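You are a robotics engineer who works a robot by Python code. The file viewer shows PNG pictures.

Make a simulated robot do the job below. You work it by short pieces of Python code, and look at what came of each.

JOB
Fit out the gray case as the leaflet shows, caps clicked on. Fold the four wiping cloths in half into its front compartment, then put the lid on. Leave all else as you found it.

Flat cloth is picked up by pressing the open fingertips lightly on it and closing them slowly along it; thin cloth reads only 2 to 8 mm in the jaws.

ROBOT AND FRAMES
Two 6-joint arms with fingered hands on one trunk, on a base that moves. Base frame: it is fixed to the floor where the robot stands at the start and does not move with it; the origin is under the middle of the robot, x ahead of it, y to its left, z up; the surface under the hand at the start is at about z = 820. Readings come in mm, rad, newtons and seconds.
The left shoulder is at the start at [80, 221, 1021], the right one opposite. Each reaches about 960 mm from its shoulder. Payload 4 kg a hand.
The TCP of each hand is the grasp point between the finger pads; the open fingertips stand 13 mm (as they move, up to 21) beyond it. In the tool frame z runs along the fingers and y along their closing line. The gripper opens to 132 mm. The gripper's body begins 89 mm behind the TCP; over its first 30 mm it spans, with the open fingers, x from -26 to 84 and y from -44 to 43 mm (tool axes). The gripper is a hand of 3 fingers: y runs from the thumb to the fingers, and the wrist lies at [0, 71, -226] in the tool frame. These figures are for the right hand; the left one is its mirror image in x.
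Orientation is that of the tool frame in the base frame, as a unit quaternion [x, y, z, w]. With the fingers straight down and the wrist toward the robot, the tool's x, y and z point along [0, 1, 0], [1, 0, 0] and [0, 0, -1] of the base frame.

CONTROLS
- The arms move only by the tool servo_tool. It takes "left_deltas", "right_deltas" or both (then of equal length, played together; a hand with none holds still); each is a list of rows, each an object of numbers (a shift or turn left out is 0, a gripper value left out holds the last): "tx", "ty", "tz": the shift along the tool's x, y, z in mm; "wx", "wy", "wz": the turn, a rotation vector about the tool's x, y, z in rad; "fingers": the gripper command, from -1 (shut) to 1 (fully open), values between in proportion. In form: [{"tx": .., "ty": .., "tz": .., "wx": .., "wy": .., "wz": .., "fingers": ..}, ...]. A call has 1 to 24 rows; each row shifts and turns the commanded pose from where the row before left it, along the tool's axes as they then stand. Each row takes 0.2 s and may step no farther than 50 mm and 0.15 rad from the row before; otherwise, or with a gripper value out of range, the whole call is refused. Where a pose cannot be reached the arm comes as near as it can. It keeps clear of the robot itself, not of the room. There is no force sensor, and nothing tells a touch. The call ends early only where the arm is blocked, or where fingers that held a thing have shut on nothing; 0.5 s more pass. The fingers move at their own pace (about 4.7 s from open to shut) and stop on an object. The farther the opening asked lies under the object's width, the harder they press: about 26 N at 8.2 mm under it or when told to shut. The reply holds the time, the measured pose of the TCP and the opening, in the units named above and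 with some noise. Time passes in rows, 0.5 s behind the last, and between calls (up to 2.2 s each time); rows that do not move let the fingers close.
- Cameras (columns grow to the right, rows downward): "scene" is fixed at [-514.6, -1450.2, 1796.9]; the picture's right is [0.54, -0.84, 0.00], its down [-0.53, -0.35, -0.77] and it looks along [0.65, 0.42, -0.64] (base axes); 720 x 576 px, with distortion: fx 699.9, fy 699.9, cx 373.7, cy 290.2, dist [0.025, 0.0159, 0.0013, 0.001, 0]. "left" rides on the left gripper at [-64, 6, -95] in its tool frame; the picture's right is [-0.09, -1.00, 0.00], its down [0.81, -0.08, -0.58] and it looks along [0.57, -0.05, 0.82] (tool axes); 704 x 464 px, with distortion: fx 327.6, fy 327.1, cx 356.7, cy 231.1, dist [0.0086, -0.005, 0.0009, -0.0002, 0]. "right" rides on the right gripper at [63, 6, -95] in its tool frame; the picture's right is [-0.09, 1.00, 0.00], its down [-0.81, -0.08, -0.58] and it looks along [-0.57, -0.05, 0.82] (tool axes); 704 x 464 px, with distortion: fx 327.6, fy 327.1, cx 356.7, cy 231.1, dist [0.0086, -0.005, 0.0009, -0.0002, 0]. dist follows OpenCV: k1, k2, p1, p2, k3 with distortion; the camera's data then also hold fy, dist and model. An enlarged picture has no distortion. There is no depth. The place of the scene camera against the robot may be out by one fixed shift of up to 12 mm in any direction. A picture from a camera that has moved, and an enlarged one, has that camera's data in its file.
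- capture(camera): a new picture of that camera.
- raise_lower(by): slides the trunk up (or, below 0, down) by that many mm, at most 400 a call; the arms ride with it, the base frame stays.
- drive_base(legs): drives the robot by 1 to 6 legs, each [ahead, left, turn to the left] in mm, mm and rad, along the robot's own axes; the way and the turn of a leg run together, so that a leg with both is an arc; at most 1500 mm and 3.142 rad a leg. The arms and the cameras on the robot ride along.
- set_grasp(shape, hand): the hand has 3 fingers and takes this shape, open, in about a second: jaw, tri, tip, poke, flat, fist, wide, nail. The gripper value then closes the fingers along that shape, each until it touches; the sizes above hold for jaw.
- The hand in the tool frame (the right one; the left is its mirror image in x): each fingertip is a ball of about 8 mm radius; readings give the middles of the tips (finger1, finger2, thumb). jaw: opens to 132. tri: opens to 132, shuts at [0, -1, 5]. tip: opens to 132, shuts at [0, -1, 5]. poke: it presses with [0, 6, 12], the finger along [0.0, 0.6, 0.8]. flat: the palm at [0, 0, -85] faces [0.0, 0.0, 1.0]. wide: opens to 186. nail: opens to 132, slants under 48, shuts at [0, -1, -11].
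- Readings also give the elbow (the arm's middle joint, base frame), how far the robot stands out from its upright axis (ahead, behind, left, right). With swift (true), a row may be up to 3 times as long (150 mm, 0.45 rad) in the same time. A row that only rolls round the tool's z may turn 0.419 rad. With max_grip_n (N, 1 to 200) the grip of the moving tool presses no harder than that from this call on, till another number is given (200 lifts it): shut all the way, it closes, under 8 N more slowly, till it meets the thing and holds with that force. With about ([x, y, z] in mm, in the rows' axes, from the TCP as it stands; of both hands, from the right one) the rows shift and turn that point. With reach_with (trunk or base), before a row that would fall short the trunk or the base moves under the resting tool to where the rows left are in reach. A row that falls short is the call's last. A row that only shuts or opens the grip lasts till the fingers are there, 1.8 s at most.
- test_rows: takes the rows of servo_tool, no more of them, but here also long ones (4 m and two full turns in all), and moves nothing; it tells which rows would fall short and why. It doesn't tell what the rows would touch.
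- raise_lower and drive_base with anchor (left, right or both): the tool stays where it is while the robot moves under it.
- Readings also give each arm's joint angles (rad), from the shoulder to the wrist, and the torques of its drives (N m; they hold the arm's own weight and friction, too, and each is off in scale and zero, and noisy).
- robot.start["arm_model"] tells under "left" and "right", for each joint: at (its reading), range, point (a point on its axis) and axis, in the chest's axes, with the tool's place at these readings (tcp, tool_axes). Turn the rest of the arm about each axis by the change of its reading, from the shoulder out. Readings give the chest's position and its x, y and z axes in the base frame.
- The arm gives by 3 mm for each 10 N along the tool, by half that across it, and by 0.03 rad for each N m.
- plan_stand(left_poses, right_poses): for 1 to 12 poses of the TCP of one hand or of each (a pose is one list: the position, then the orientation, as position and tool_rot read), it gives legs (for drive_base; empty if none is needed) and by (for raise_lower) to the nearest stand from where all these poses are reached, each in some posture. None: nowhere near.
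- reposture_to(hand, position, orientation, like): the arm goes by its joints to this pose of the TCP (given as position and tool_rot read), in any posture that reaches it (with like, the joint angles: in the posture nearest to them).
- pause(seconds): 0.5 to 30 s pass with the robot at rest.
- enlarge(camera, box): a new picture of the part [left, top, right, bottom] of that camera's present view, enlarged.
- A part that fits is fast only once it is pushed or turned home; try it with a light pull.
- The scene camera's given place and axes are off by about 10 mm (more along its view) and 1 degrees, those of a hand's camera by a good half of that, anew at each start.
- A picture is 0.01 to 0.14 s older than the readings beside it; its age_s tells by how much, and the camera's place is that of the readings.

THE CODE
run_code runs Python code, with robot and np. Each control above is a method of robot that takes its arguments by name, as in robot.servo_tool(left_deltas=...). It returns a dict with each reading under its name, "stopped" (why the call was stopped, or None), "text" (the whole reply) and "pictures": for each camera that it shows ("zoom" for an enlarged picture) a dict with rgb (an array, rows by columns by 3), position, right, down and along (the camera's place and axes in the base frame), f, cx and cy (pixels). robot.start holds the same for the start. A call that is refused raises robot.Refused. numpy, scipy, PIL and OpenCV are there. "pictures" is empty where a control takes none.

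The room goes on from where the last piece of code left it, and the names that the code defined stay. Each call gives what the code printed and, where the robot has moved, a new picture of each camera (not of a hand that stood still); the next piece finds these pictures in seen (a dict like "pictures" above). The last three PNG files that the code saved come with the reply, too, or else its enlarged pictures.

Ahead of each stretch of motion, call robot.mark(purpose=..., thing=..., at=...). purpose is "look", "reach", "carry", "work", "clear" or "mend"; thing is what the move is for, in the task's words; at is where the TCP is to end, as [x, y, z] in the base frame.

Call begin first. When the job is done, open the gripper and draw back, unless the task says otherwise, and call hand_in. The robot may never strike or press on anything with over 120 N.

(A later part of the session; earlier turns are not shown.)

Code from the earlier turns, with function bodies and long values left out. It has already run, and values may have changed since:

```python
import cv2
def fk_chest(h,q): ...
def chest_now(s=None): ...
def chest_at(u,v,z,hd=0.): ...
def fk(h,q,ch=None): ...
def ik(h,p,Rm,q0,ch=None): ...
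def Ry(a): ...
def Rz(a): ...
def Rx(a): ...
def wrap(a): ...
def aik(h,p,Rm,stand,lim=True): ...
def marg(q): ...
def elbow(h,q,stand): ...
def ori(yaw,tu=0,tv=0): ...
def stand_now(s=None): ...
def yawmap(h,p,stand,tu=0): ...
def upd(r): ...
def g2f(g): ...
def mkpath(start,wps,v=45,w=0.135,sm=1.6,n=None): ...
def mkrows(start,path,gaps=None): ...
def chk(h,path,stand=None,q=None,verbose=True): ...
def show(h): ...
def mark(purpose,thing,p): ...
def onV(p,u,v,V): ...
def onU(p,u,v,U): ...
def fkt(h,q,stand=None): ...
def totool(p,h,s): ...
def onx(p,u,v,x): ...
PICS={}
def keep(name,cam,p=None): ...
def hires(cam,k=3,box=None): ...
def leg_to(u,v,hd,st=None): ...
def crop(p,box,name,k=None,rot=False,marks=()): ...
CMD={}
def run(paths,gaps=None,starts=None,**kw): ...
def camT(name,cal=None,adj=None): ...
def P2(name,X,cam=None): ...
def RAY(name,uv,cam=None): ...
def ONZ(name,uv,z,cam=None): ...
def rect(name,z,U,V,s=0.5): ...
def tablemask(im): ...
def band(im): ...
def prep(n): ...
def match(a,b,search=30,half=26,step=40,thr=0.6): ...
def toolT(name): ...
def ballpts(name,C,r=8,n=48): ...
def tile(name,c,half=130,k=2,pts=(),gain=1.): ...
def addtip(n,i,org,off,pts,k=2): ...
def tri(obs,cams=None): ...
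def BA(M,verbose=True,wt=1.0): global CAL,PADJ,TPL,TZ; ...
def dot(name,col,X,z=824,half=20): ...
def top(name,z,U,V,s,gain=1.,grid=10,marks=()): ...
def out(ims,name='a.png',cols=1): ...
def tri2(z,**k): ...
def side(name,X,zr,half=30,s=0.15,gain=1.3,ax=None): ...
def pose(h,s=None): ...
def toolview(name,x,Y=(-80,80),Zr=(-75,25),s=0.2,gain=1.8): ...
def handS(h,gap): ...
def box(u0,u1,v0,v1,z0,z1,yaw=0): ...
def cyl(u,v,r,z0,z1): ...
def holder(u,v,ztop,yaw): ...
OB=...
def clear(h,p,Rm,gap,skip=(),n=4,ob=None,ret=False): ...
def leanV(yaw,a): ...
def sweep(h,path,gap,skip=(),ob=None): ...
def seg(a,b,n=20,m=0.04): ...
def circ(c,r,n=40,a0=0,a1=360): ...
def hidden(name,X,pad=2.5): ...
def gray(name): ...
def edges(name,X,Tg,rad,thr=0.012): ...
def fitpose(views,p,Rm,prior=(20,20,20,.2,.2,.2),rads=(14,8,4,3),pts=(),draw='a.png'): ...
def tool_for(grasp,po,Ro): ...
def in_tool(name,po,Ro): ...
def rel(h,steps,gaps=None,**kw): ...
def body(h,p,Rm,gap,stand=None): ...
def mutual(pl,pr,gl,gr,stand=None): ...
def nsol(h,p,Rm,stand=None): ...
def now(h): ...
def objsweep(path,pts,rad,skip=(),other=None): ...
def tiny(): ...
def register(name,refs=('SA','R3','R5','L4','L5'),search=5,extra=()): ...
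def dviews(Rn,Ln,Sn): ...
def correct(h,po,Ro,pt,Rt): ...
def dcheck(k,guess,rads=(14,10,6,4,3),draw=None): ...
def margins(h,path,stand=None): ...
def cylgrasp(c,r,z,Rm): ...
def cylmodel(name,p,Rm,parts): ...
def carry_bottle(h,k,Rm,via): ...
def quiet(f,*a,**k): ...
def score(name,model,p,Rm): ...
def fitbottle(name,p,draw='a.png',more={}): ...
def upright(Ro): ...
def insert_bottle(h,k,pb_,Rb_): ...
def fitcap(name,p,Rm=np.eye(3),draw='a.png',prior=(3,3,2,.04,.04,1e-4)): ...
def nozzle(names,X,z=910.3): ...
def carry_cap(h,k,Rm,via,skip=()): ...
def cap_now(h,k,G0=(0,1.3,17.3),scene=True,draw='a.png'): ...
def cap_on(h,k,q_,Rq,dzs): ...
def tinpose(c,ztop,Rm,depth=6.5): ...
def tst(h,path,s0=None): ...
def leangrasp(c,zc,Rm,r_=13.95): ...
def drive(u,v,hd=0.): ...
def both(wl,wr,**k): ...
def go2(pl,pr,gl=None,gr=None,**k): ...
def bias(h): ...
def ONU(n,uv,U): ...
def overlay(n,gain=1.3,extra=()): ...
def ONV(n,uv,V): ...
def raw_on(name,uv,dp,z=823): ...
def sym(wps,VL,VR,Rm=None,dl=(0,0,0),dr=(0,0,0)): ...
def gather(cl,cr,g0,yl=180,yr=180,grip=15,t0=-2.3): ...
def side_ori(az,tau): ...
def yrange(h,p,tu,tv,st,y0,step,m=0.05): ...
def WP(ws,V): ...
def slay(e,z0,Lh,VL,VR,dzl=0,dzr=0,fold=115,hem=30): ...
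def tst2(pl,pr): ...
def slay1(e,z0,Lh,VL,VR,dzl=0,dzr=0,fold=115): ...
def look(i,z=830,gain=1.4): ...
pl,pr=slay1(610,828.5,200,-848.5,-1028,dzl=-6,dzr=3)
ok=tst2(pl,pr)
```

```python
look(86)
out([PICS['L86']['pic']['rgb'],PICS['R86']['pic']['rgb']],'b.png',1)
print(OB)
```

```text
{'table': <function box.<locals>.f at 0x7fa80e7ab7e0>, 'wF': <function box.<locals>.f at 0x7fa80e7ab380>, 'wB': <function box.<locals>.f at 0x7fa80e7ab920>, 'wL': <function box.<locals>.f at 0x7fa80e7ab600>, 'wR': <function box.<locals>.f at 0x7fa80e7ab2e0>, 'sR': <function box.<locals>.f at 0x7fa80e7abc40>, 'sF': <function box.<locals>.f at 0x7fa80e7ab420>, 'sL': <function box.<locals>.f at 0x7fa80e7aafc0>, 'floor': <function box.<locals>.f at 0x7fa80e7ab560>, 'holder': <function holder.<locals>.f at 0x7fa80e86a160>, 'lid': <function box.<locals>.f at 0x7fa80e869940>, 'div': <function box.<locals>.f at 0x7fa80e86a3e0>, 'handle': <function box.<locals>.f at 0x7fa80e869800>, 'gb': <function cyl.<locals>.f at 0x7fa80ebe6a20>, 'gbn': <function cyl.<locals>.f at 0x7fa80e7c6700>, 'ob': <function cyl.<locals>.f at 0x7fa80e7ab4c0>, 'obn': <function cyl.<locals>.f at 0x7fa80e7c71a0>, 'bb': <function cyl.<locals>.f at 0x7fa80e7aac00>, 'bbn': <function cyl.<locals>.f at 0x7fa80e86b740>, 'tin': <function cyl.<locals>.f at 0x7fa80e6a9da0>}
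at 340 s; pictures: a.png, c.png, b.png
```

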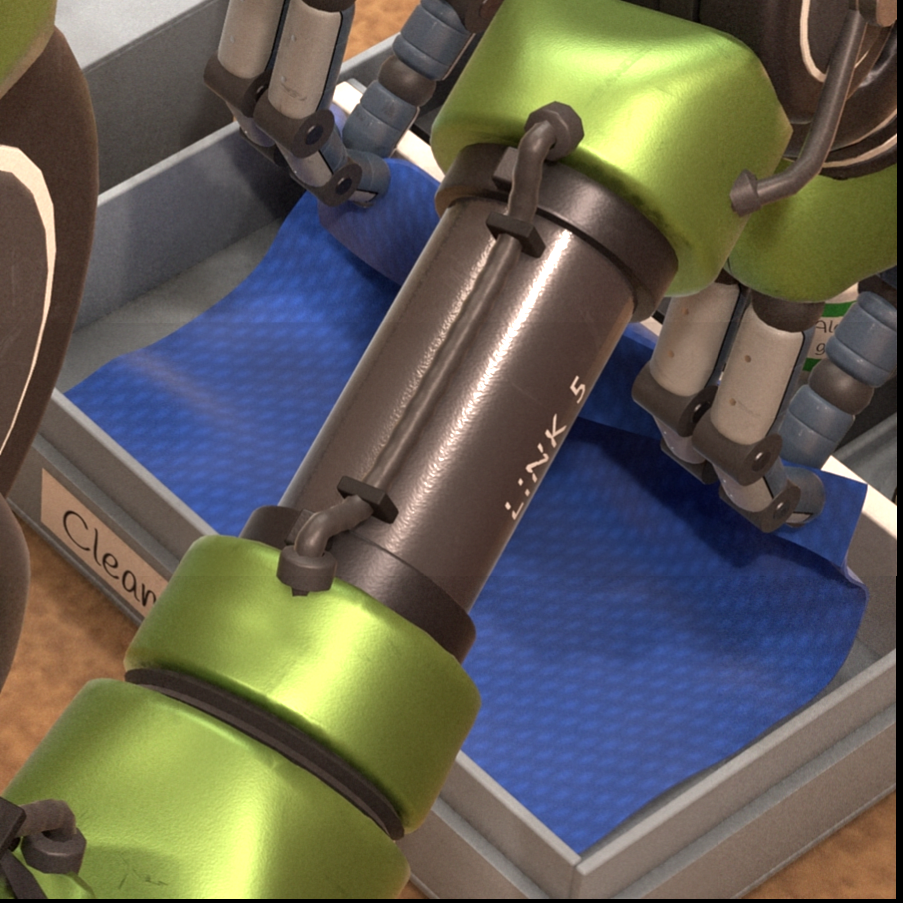

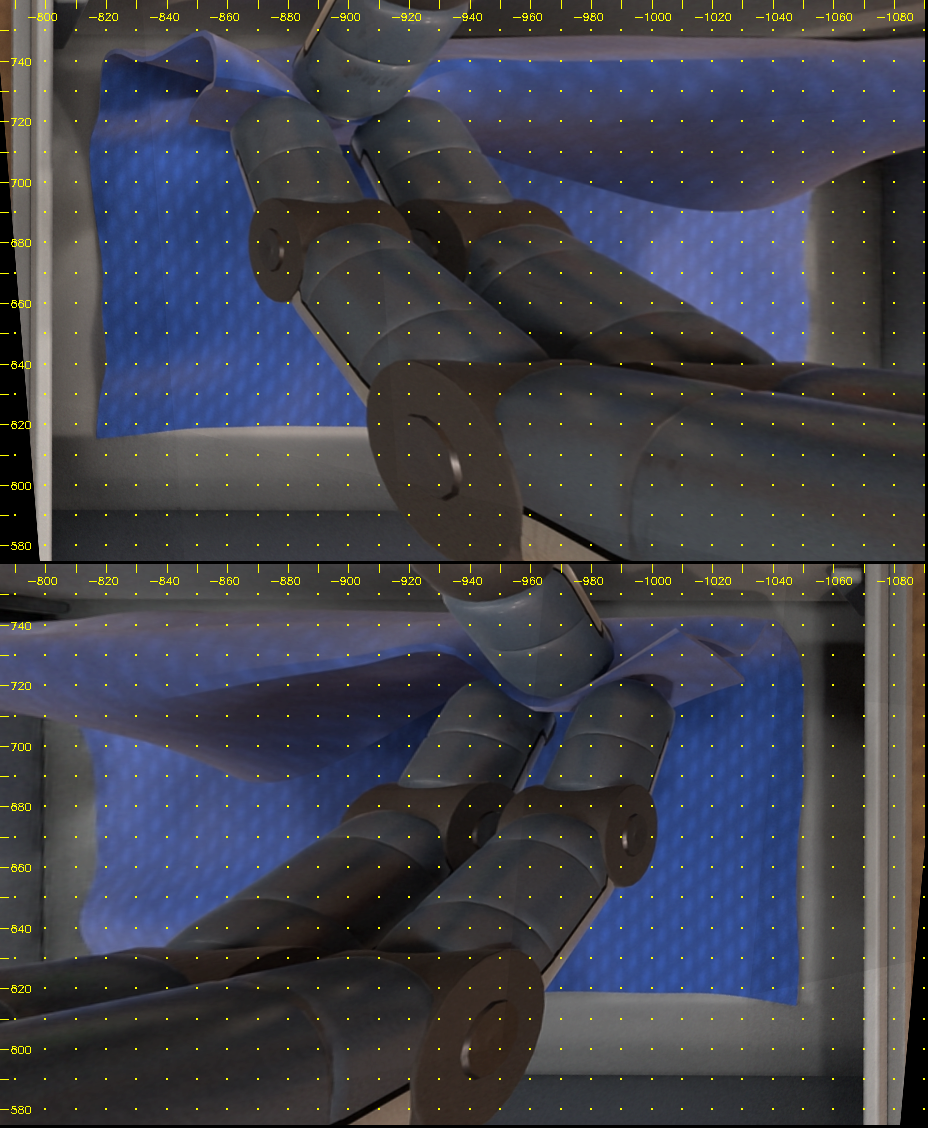

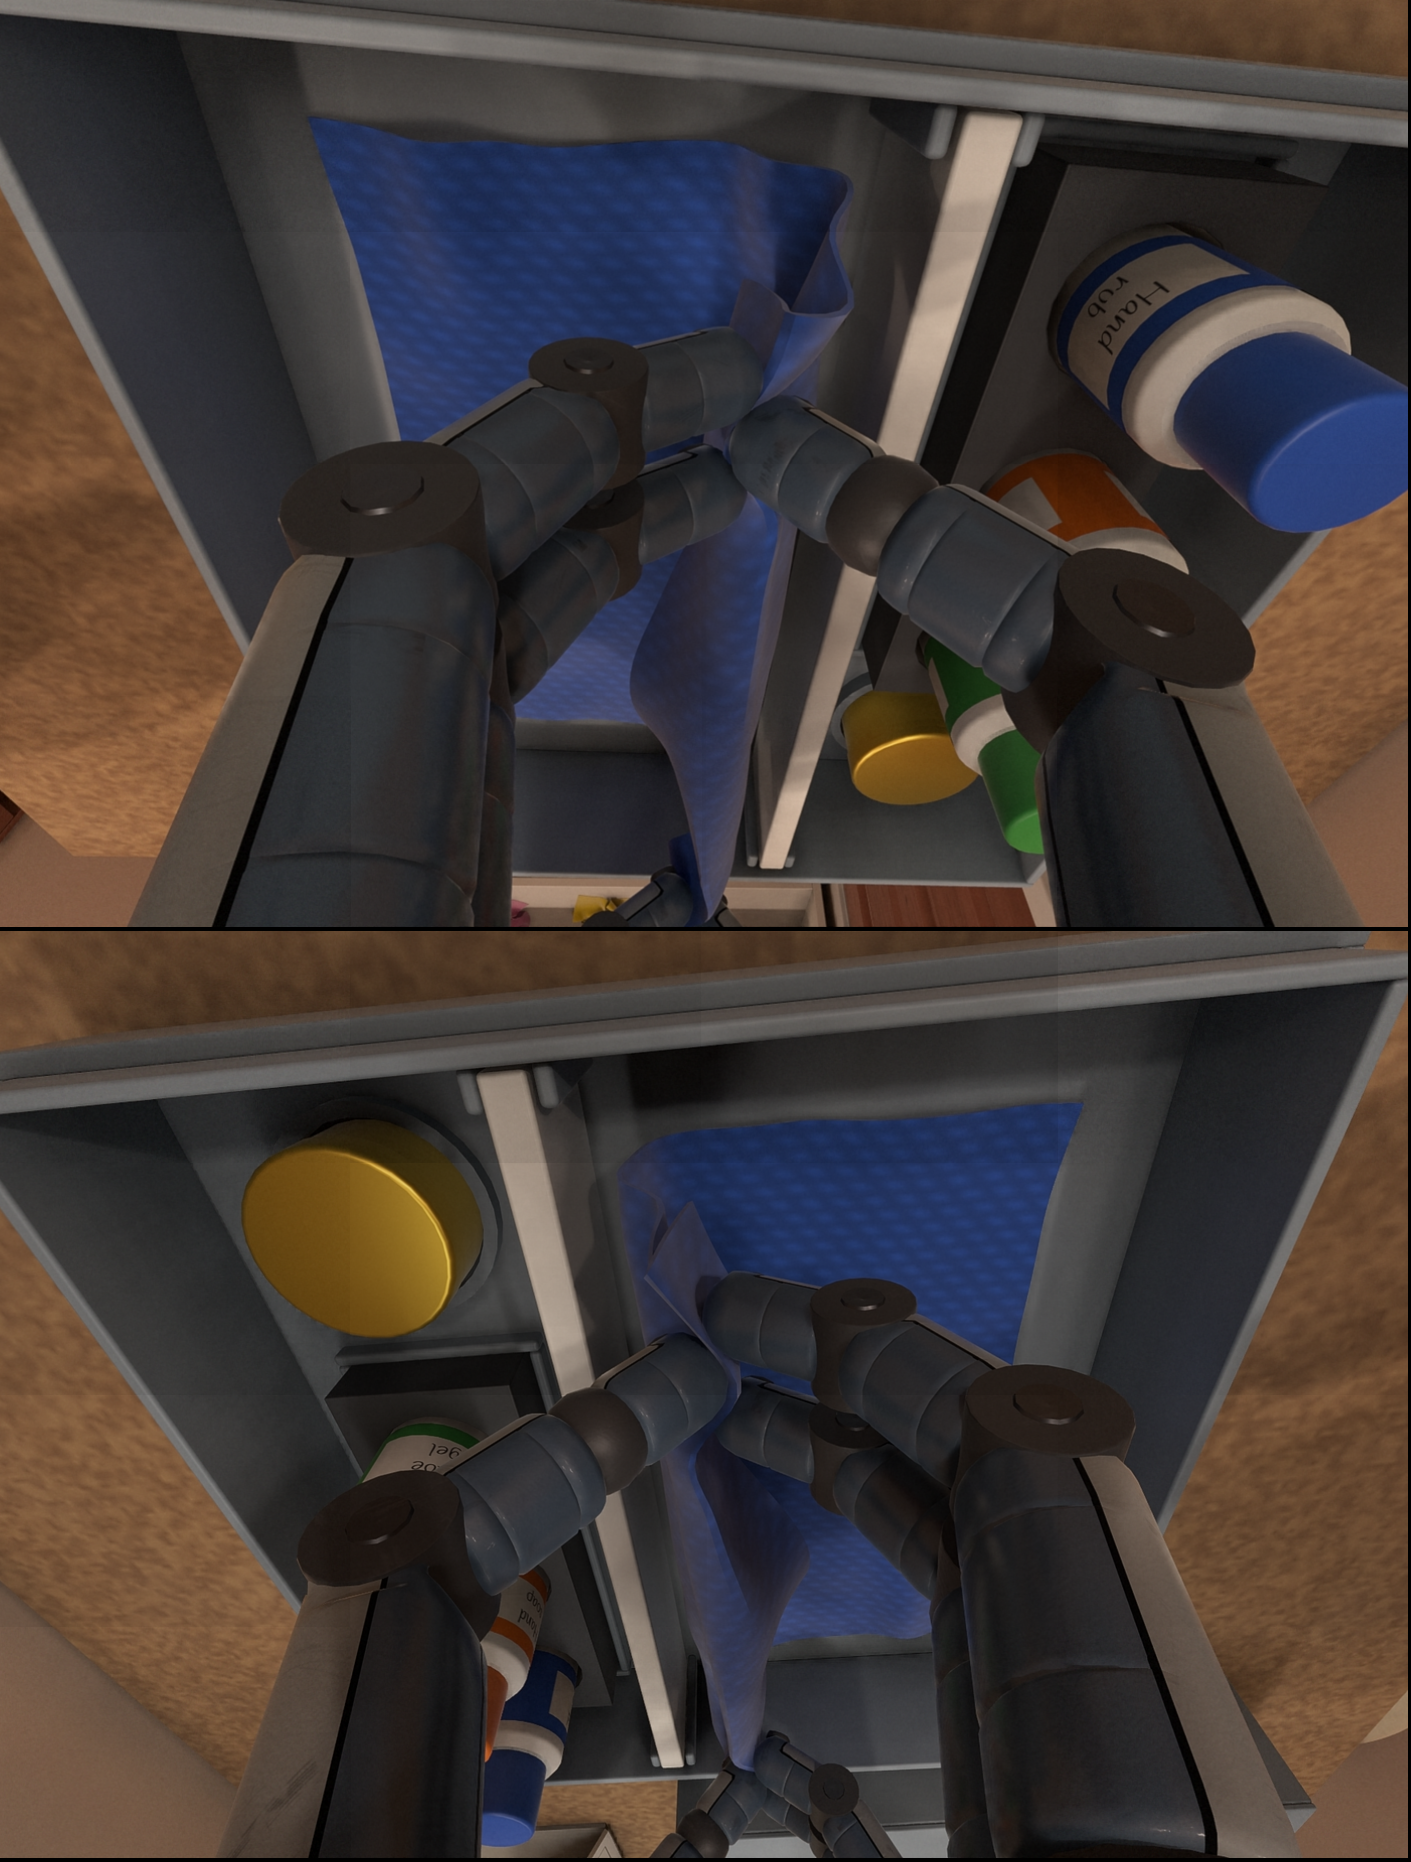

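```python
VL,VR=-845.5,-1024
wl=WP([(708,901,12,-3),(688,882,12,-10),(668,861,10,-18)],VL)
wr=WP([(706,908,12,-3),(683,885,12,-10),(661,861,10,-18)],VR)
pl,pr=both(wl,wr)
ok=tst2(pl,pr); sweep('left',pl,8); sweep('right',pr,8)
if ok:
    mark('work','blue wiping cloth',pl[-1][0]); go2(pl,pr,None,max_grip_n=15)
    look(87); out([PICS['L87']['pic']['rgb'],PICS['R87']['pic']['rgb']],'b.png',1)
```

```text
reach ok 0.12 0.16 9
left clearance [(16.7, 'div', 'th2.0', 8), (16.9, 'floor', 'th0.0', 8), (23.2, 'table', 'th0.0', 8), (27.1, 'wL', 'f20.8', 7), (31.5, 'sL', 'f20.0', 8), (39.1, 'bbn', 'th2.0', 1)]
right clearance [(16.9, 'floor', 'th0.0', 8), (22.8, 'div', 'th2.0', 7), (23.2, 'table', 'th0.0', 8), (32.6, 'wR', 'f10.8', 7), (37.0, 'sR', 'f10.0', 8), (40.0, 'wF', 'f11.2', 8)]
left p [ 669.1 -845.2  862. ] yaw 179.64 z [-0.306  0.002 -0.952] gap 7.9 q [-0.251, 0.22, 0.0, 1.655, -0.098, -1.496, -2.896]
   err [1.1 0.3 1. ] [ 0.03 -0.15 -0.37] t 341.7
right p [  661.6 -1021.6   860.3] yaw -179.51 z [-0.305 -0.001 -0.952] gap 8.2 q [-0.33, 0.239, 0.0, 1.623, -0.115, -1.491, -2.845]
   err [ 0.6  2.4 -0.7] [ 0.09 -0.25  0.46] t 341.7
at 342 s; pictures: scene, right, left, a.png, c.png, b.png
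```

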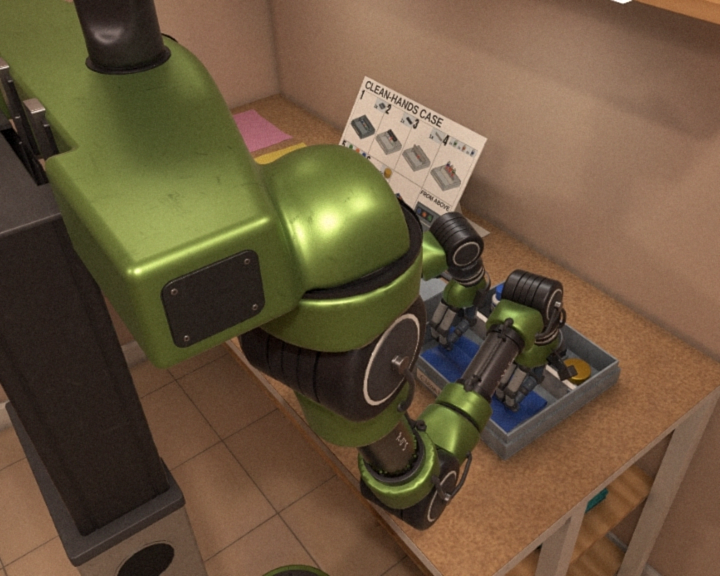

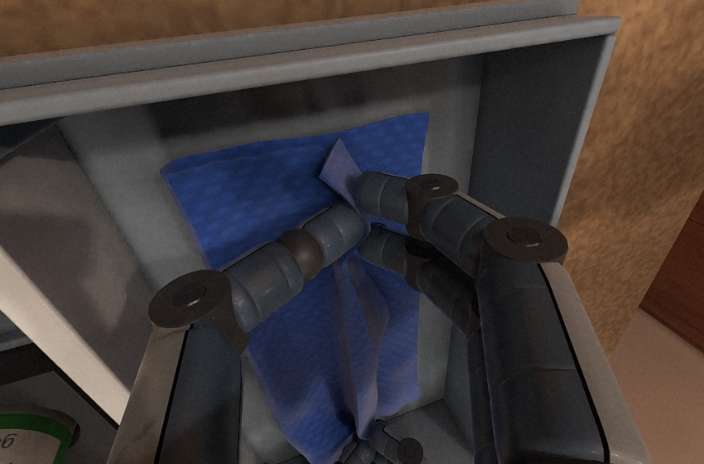

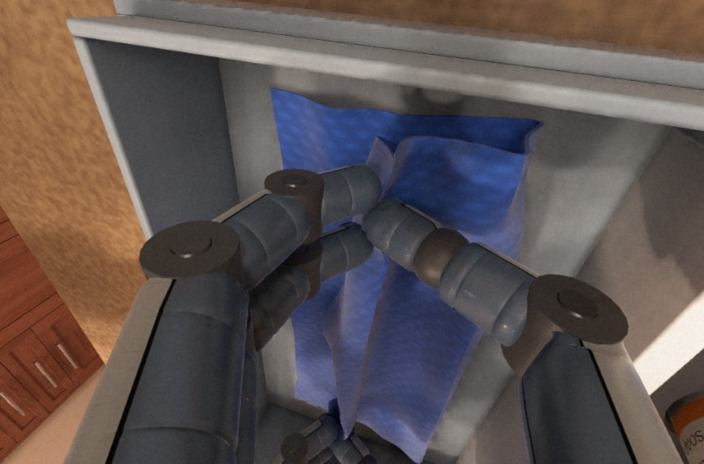

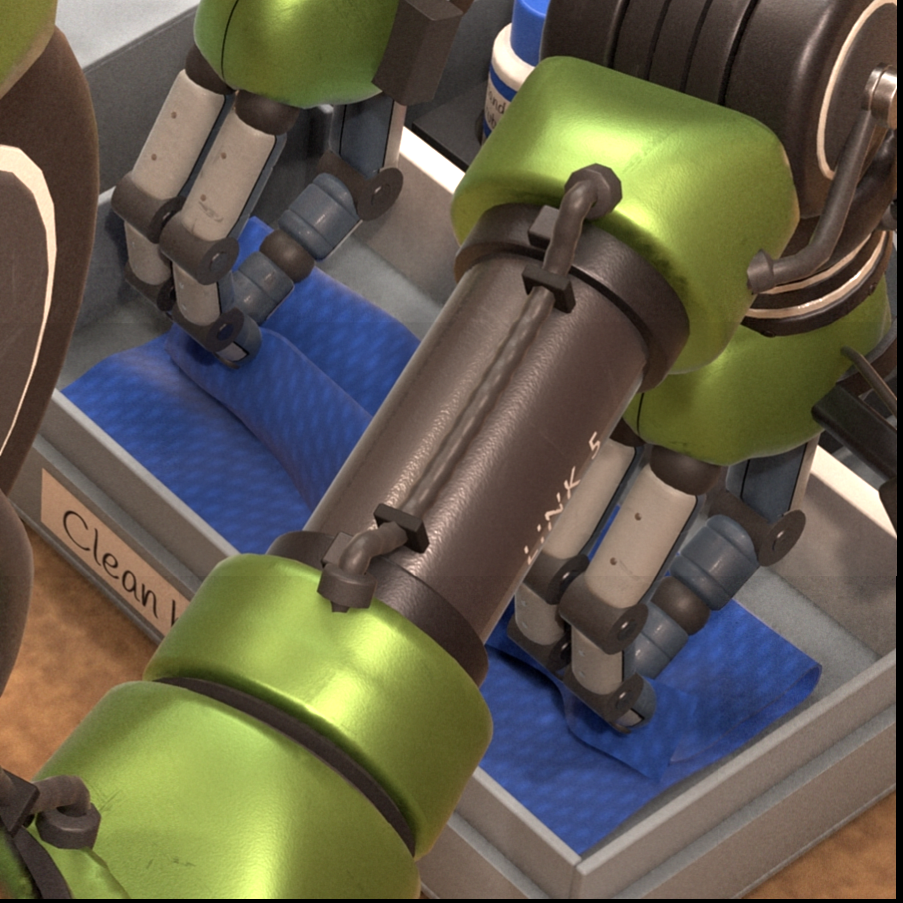

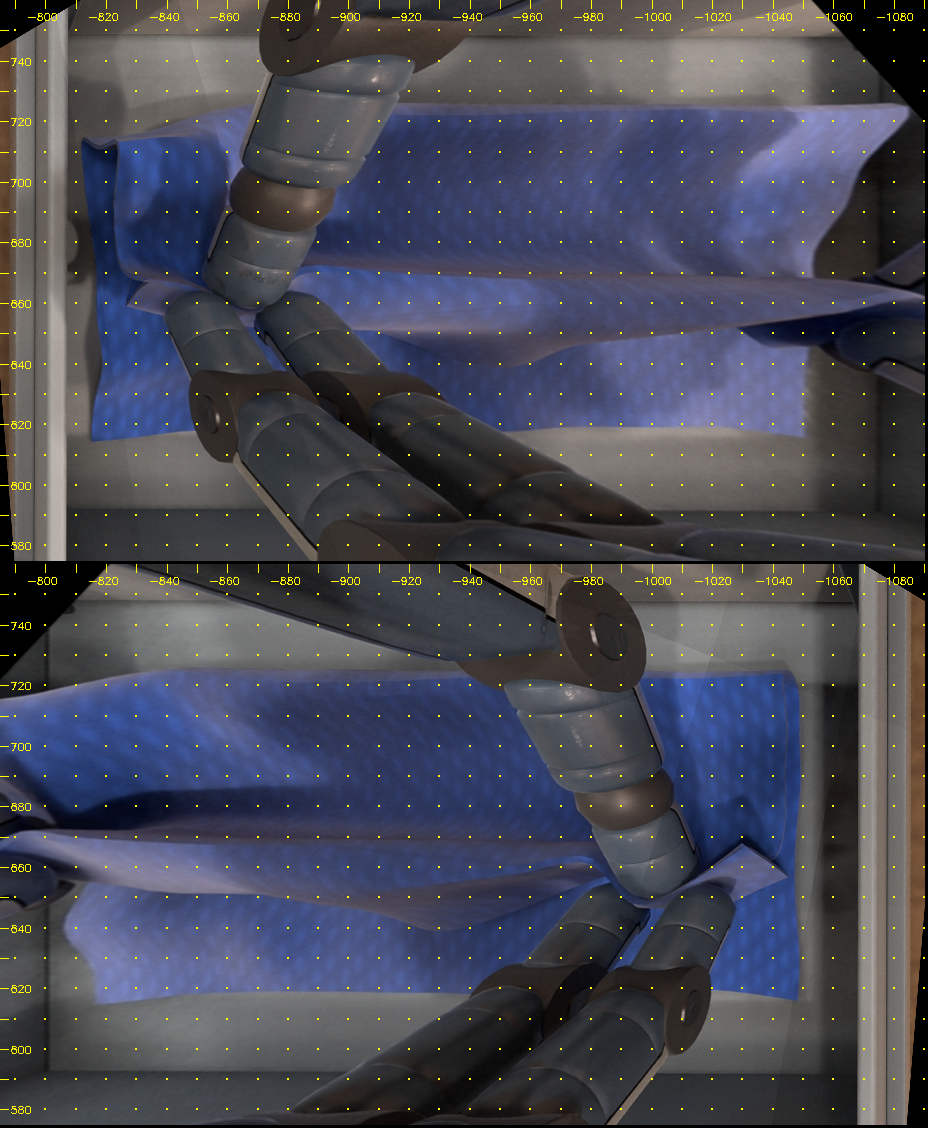

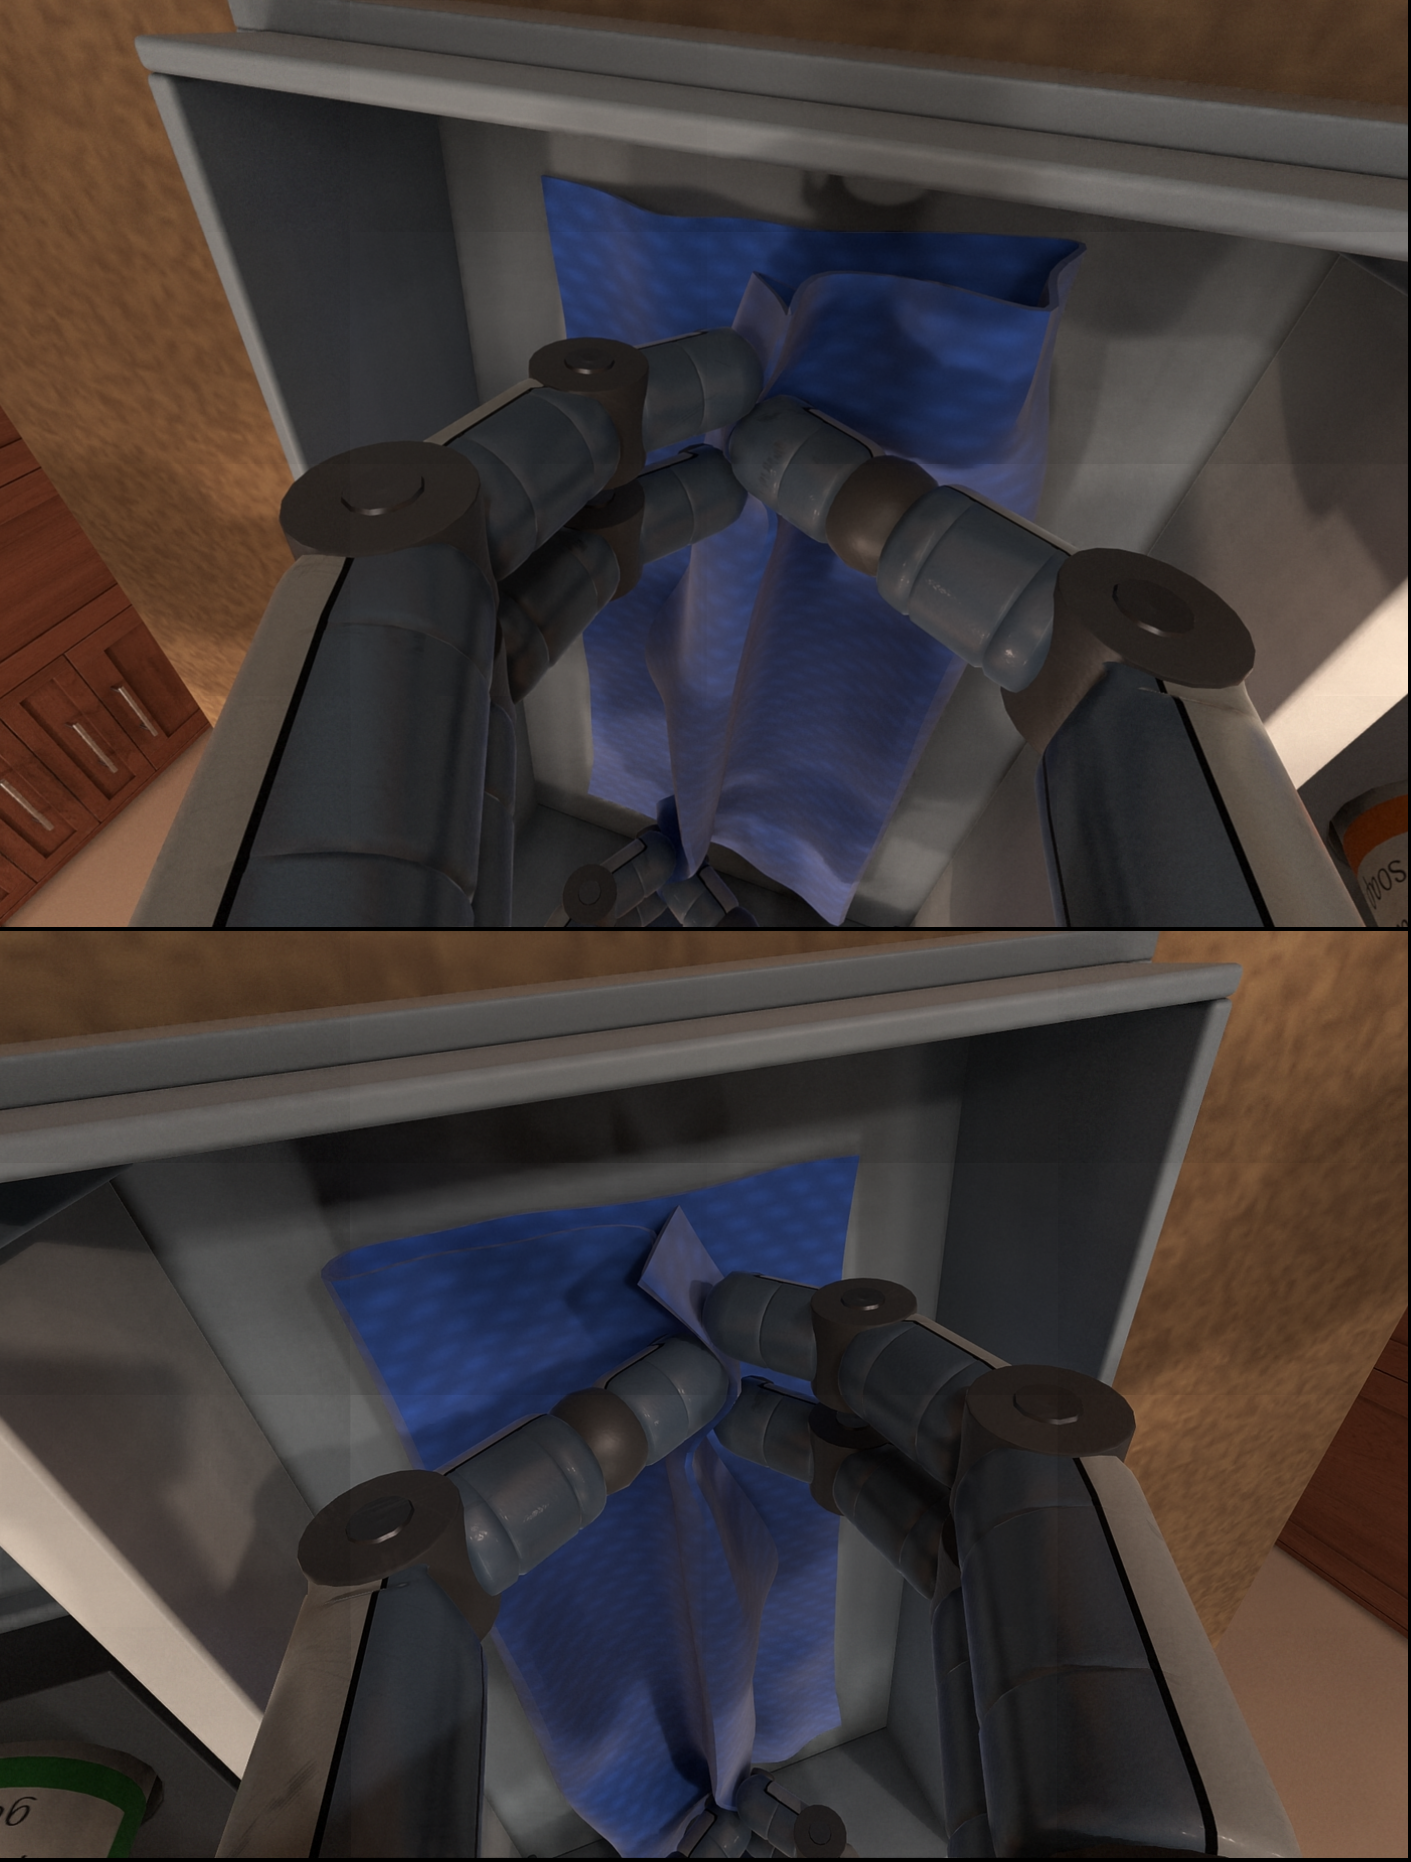

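```python
keep('Sa','scene',hires('scene',6,(480,360,560,440))); 
im=PICS['S87']['pic']['rgb']
def cz(name,box,k=3,g=1.8):
    l,t,r_,b=box; im=np.asarray(PICS[name]['pic']['rgb'])[t:b,l:r_]
    im=cv2.resize(np.clip(im*float(g),0,255).astype(np.uint8),None,fx=k,fy=k,interpolation=cv2.INTER_CUBIC)
    for x in range((l//20+1)*20,r_,20):
        cv2.line(im,((x-l)*k,0),((x-l)*k,6),(255,255,0),1); cv2.putText(im,str(x),((x-l)*k-12,18),cv2.FONT_HERSHEY_SIMPLEX,0.35,(255,255,0),1)
    for y in range((t//20+1)*20,b,20):
        cv2.line(im,(0,(y-t)*k),(6,(y-t)*k),(255,255,0),1); cv2.putText(im,str(y),(8,(y-t)*k+4),cv2.FONT_HERSHEY_SIMPLEX,0.35,(255,255,0),1)
    return im
out([cz('S87',(520,580,850,870),3,2.2)],'a.png'); out([cz('S87',(50,190,400,520),3,2.2)],'b.png'); out([cz('R87',(560,220,900,560),3,2.2)],'c.png')
```

```text
at 342 s; pictures: a.png, b.png, c.png
```

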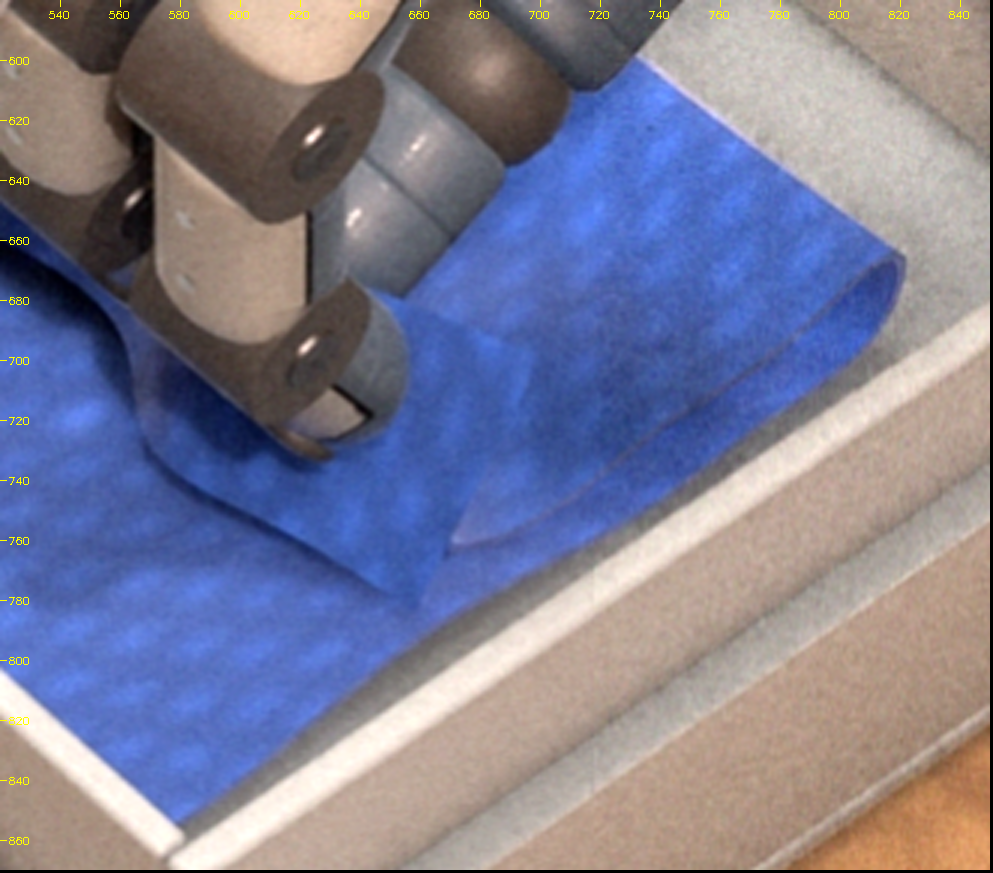

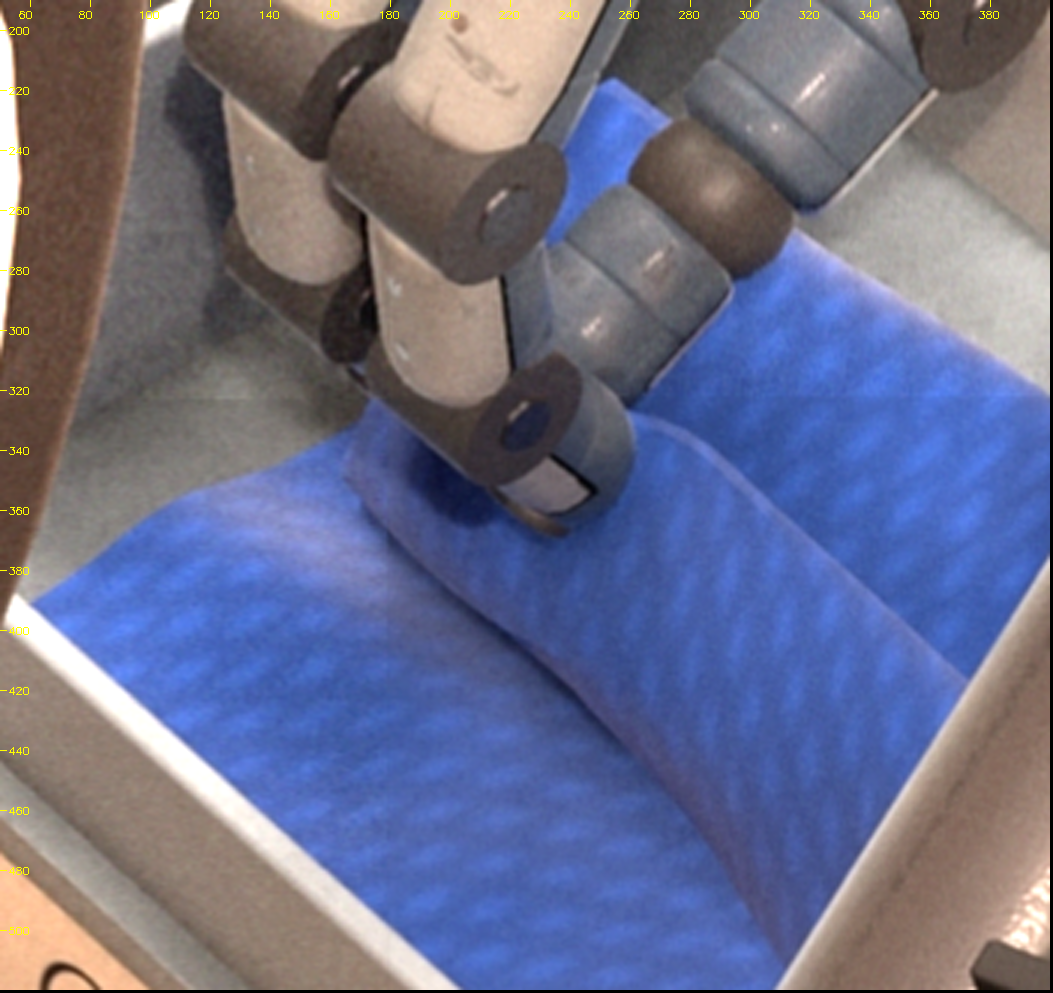

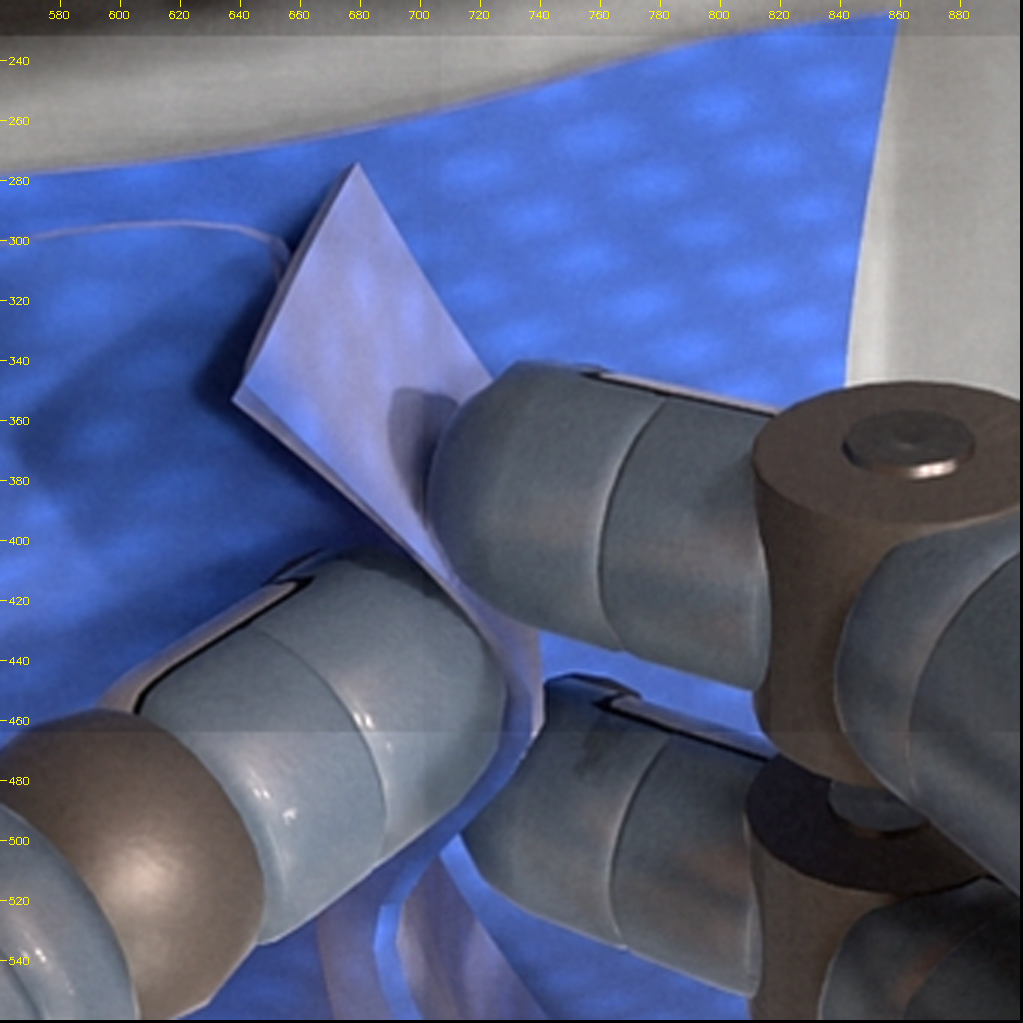

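```python
print('hem corner R',tri([('S87',(659,782)),('R87',(679,274))]))
print('apex R',tri([('S87',(699,696)),('R87',(638,353))]))
print('fold top R',tri([('S87',(819,666)),('R87',(325,342))]))
print('left hem edge on z832',ONZ('S87',(170,355),833),ONZ('S87',(230,410),832),ONZ('S87',(310,505),833))
print('right hem edge',ONZ('S87',(570,730),832),ONZ('S87',(620,760),833))
print('L corner',ONZ('L87',(752,274),833),ONZ('L87',(752,274),840))
```

```text
hem corner R (array([  657.63 , -1046.128,   833.638]), [array([-0.078,  0.443,  0.17 ]), array([ 0.012, -0.066, -0.026])])
apex R (array([  672.229, -1043.33 ,   859.315]), [array([-0.062,  0.89 ,  0.419]), array([ 0.009, -0.133, -0.063])])
fold top R (array([  720.973, -1048.955,   841.553]), [array([ 0.062, -0.174, -0.041]), array([-0.009,  0.026,  0.006])])
left hem edge on z832 [ 660.065 -826.888  833.   ] [ 659.708 -856.591  832.   ] [ 651.511 -903.325  833.   ]
right hem edge [  652.095 -1016.194   832.   ] [  654.943 -1033.66    833.   ]
L corner [ 659.803 -825.932  833.   ] [ 661.292 -823.434  840.   ]
at 342 s; pictures: none, as the robot has not moved
```

```python
VL,VR=-844.5,-1024
wl=WP([(643,863.5,9,-20),(643,860,3,-20),(652,845,5,-13)],VL)
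wr=WP([(639,864.5,8,-20),(639,861,3,-20),(648,846.5,5,-13)],VR)
pl,pr=both(wl,wr)
ok=tst2(pl,pr); sweep('left',pl,8); sweep('right',pr,8)
if ok:
    mark('work','blue wiping cloth',pl[-1][0]); go2(pl,pr,None,max_grip_n=15)
    look(88); out([PICS['L88']['pic']['rgb'],PICS['R88']['pic']['rgb']],'b.png',1)
```

```text
reach ok 0.12 0.16 10
left clearance [(1.9, 'floor', 'th0.0', 9), (8.2, 'table', 'th0.0', 9), (18.8, 'div', 'th2.0', 0), (23.2, 'wF', 'f11.0', 4), (25.3, 'wL', 'f21.5', 8), (30.2, 'sL', 'f20.7', 8)]
right clearance [(3.4, 'floor', 'th0.0', 9), (9.7, 'table', 'th0.0', 9), (19.4, 'wF', 'f11.0', 4), (25.0, 'div', 'th2.0', 0), (29.7, 'sF', 'f21.0', 7), (31.8, 'wR', 'f11.5', 9)]
left p [ 652.9 -843.6  845.9] yaw 179.73 z [-0.221  0.008 -0.975] gap 7.9 q [-0.272, 0.12, 0.0, 1.733, -0.136, -1.396, -2.869]
   err [0.9 0.9 0.9] [ 0.41 -0.24 -0.37] t 344.1
right p [  648.9 -1020.9   847.5] yaw -179.53 z [-0.224  0.007 -0.975] gap 8.3 q [-0.351, 0.152, 0.0, 1.698, -0.143, -1.396, -2.819]
   err [0.9 3.1 1. ] [ 0.47 -0.08  0.36] t 344.1
at 344 s; pictures: scene, right, left, a.png, c.png, b.png
```

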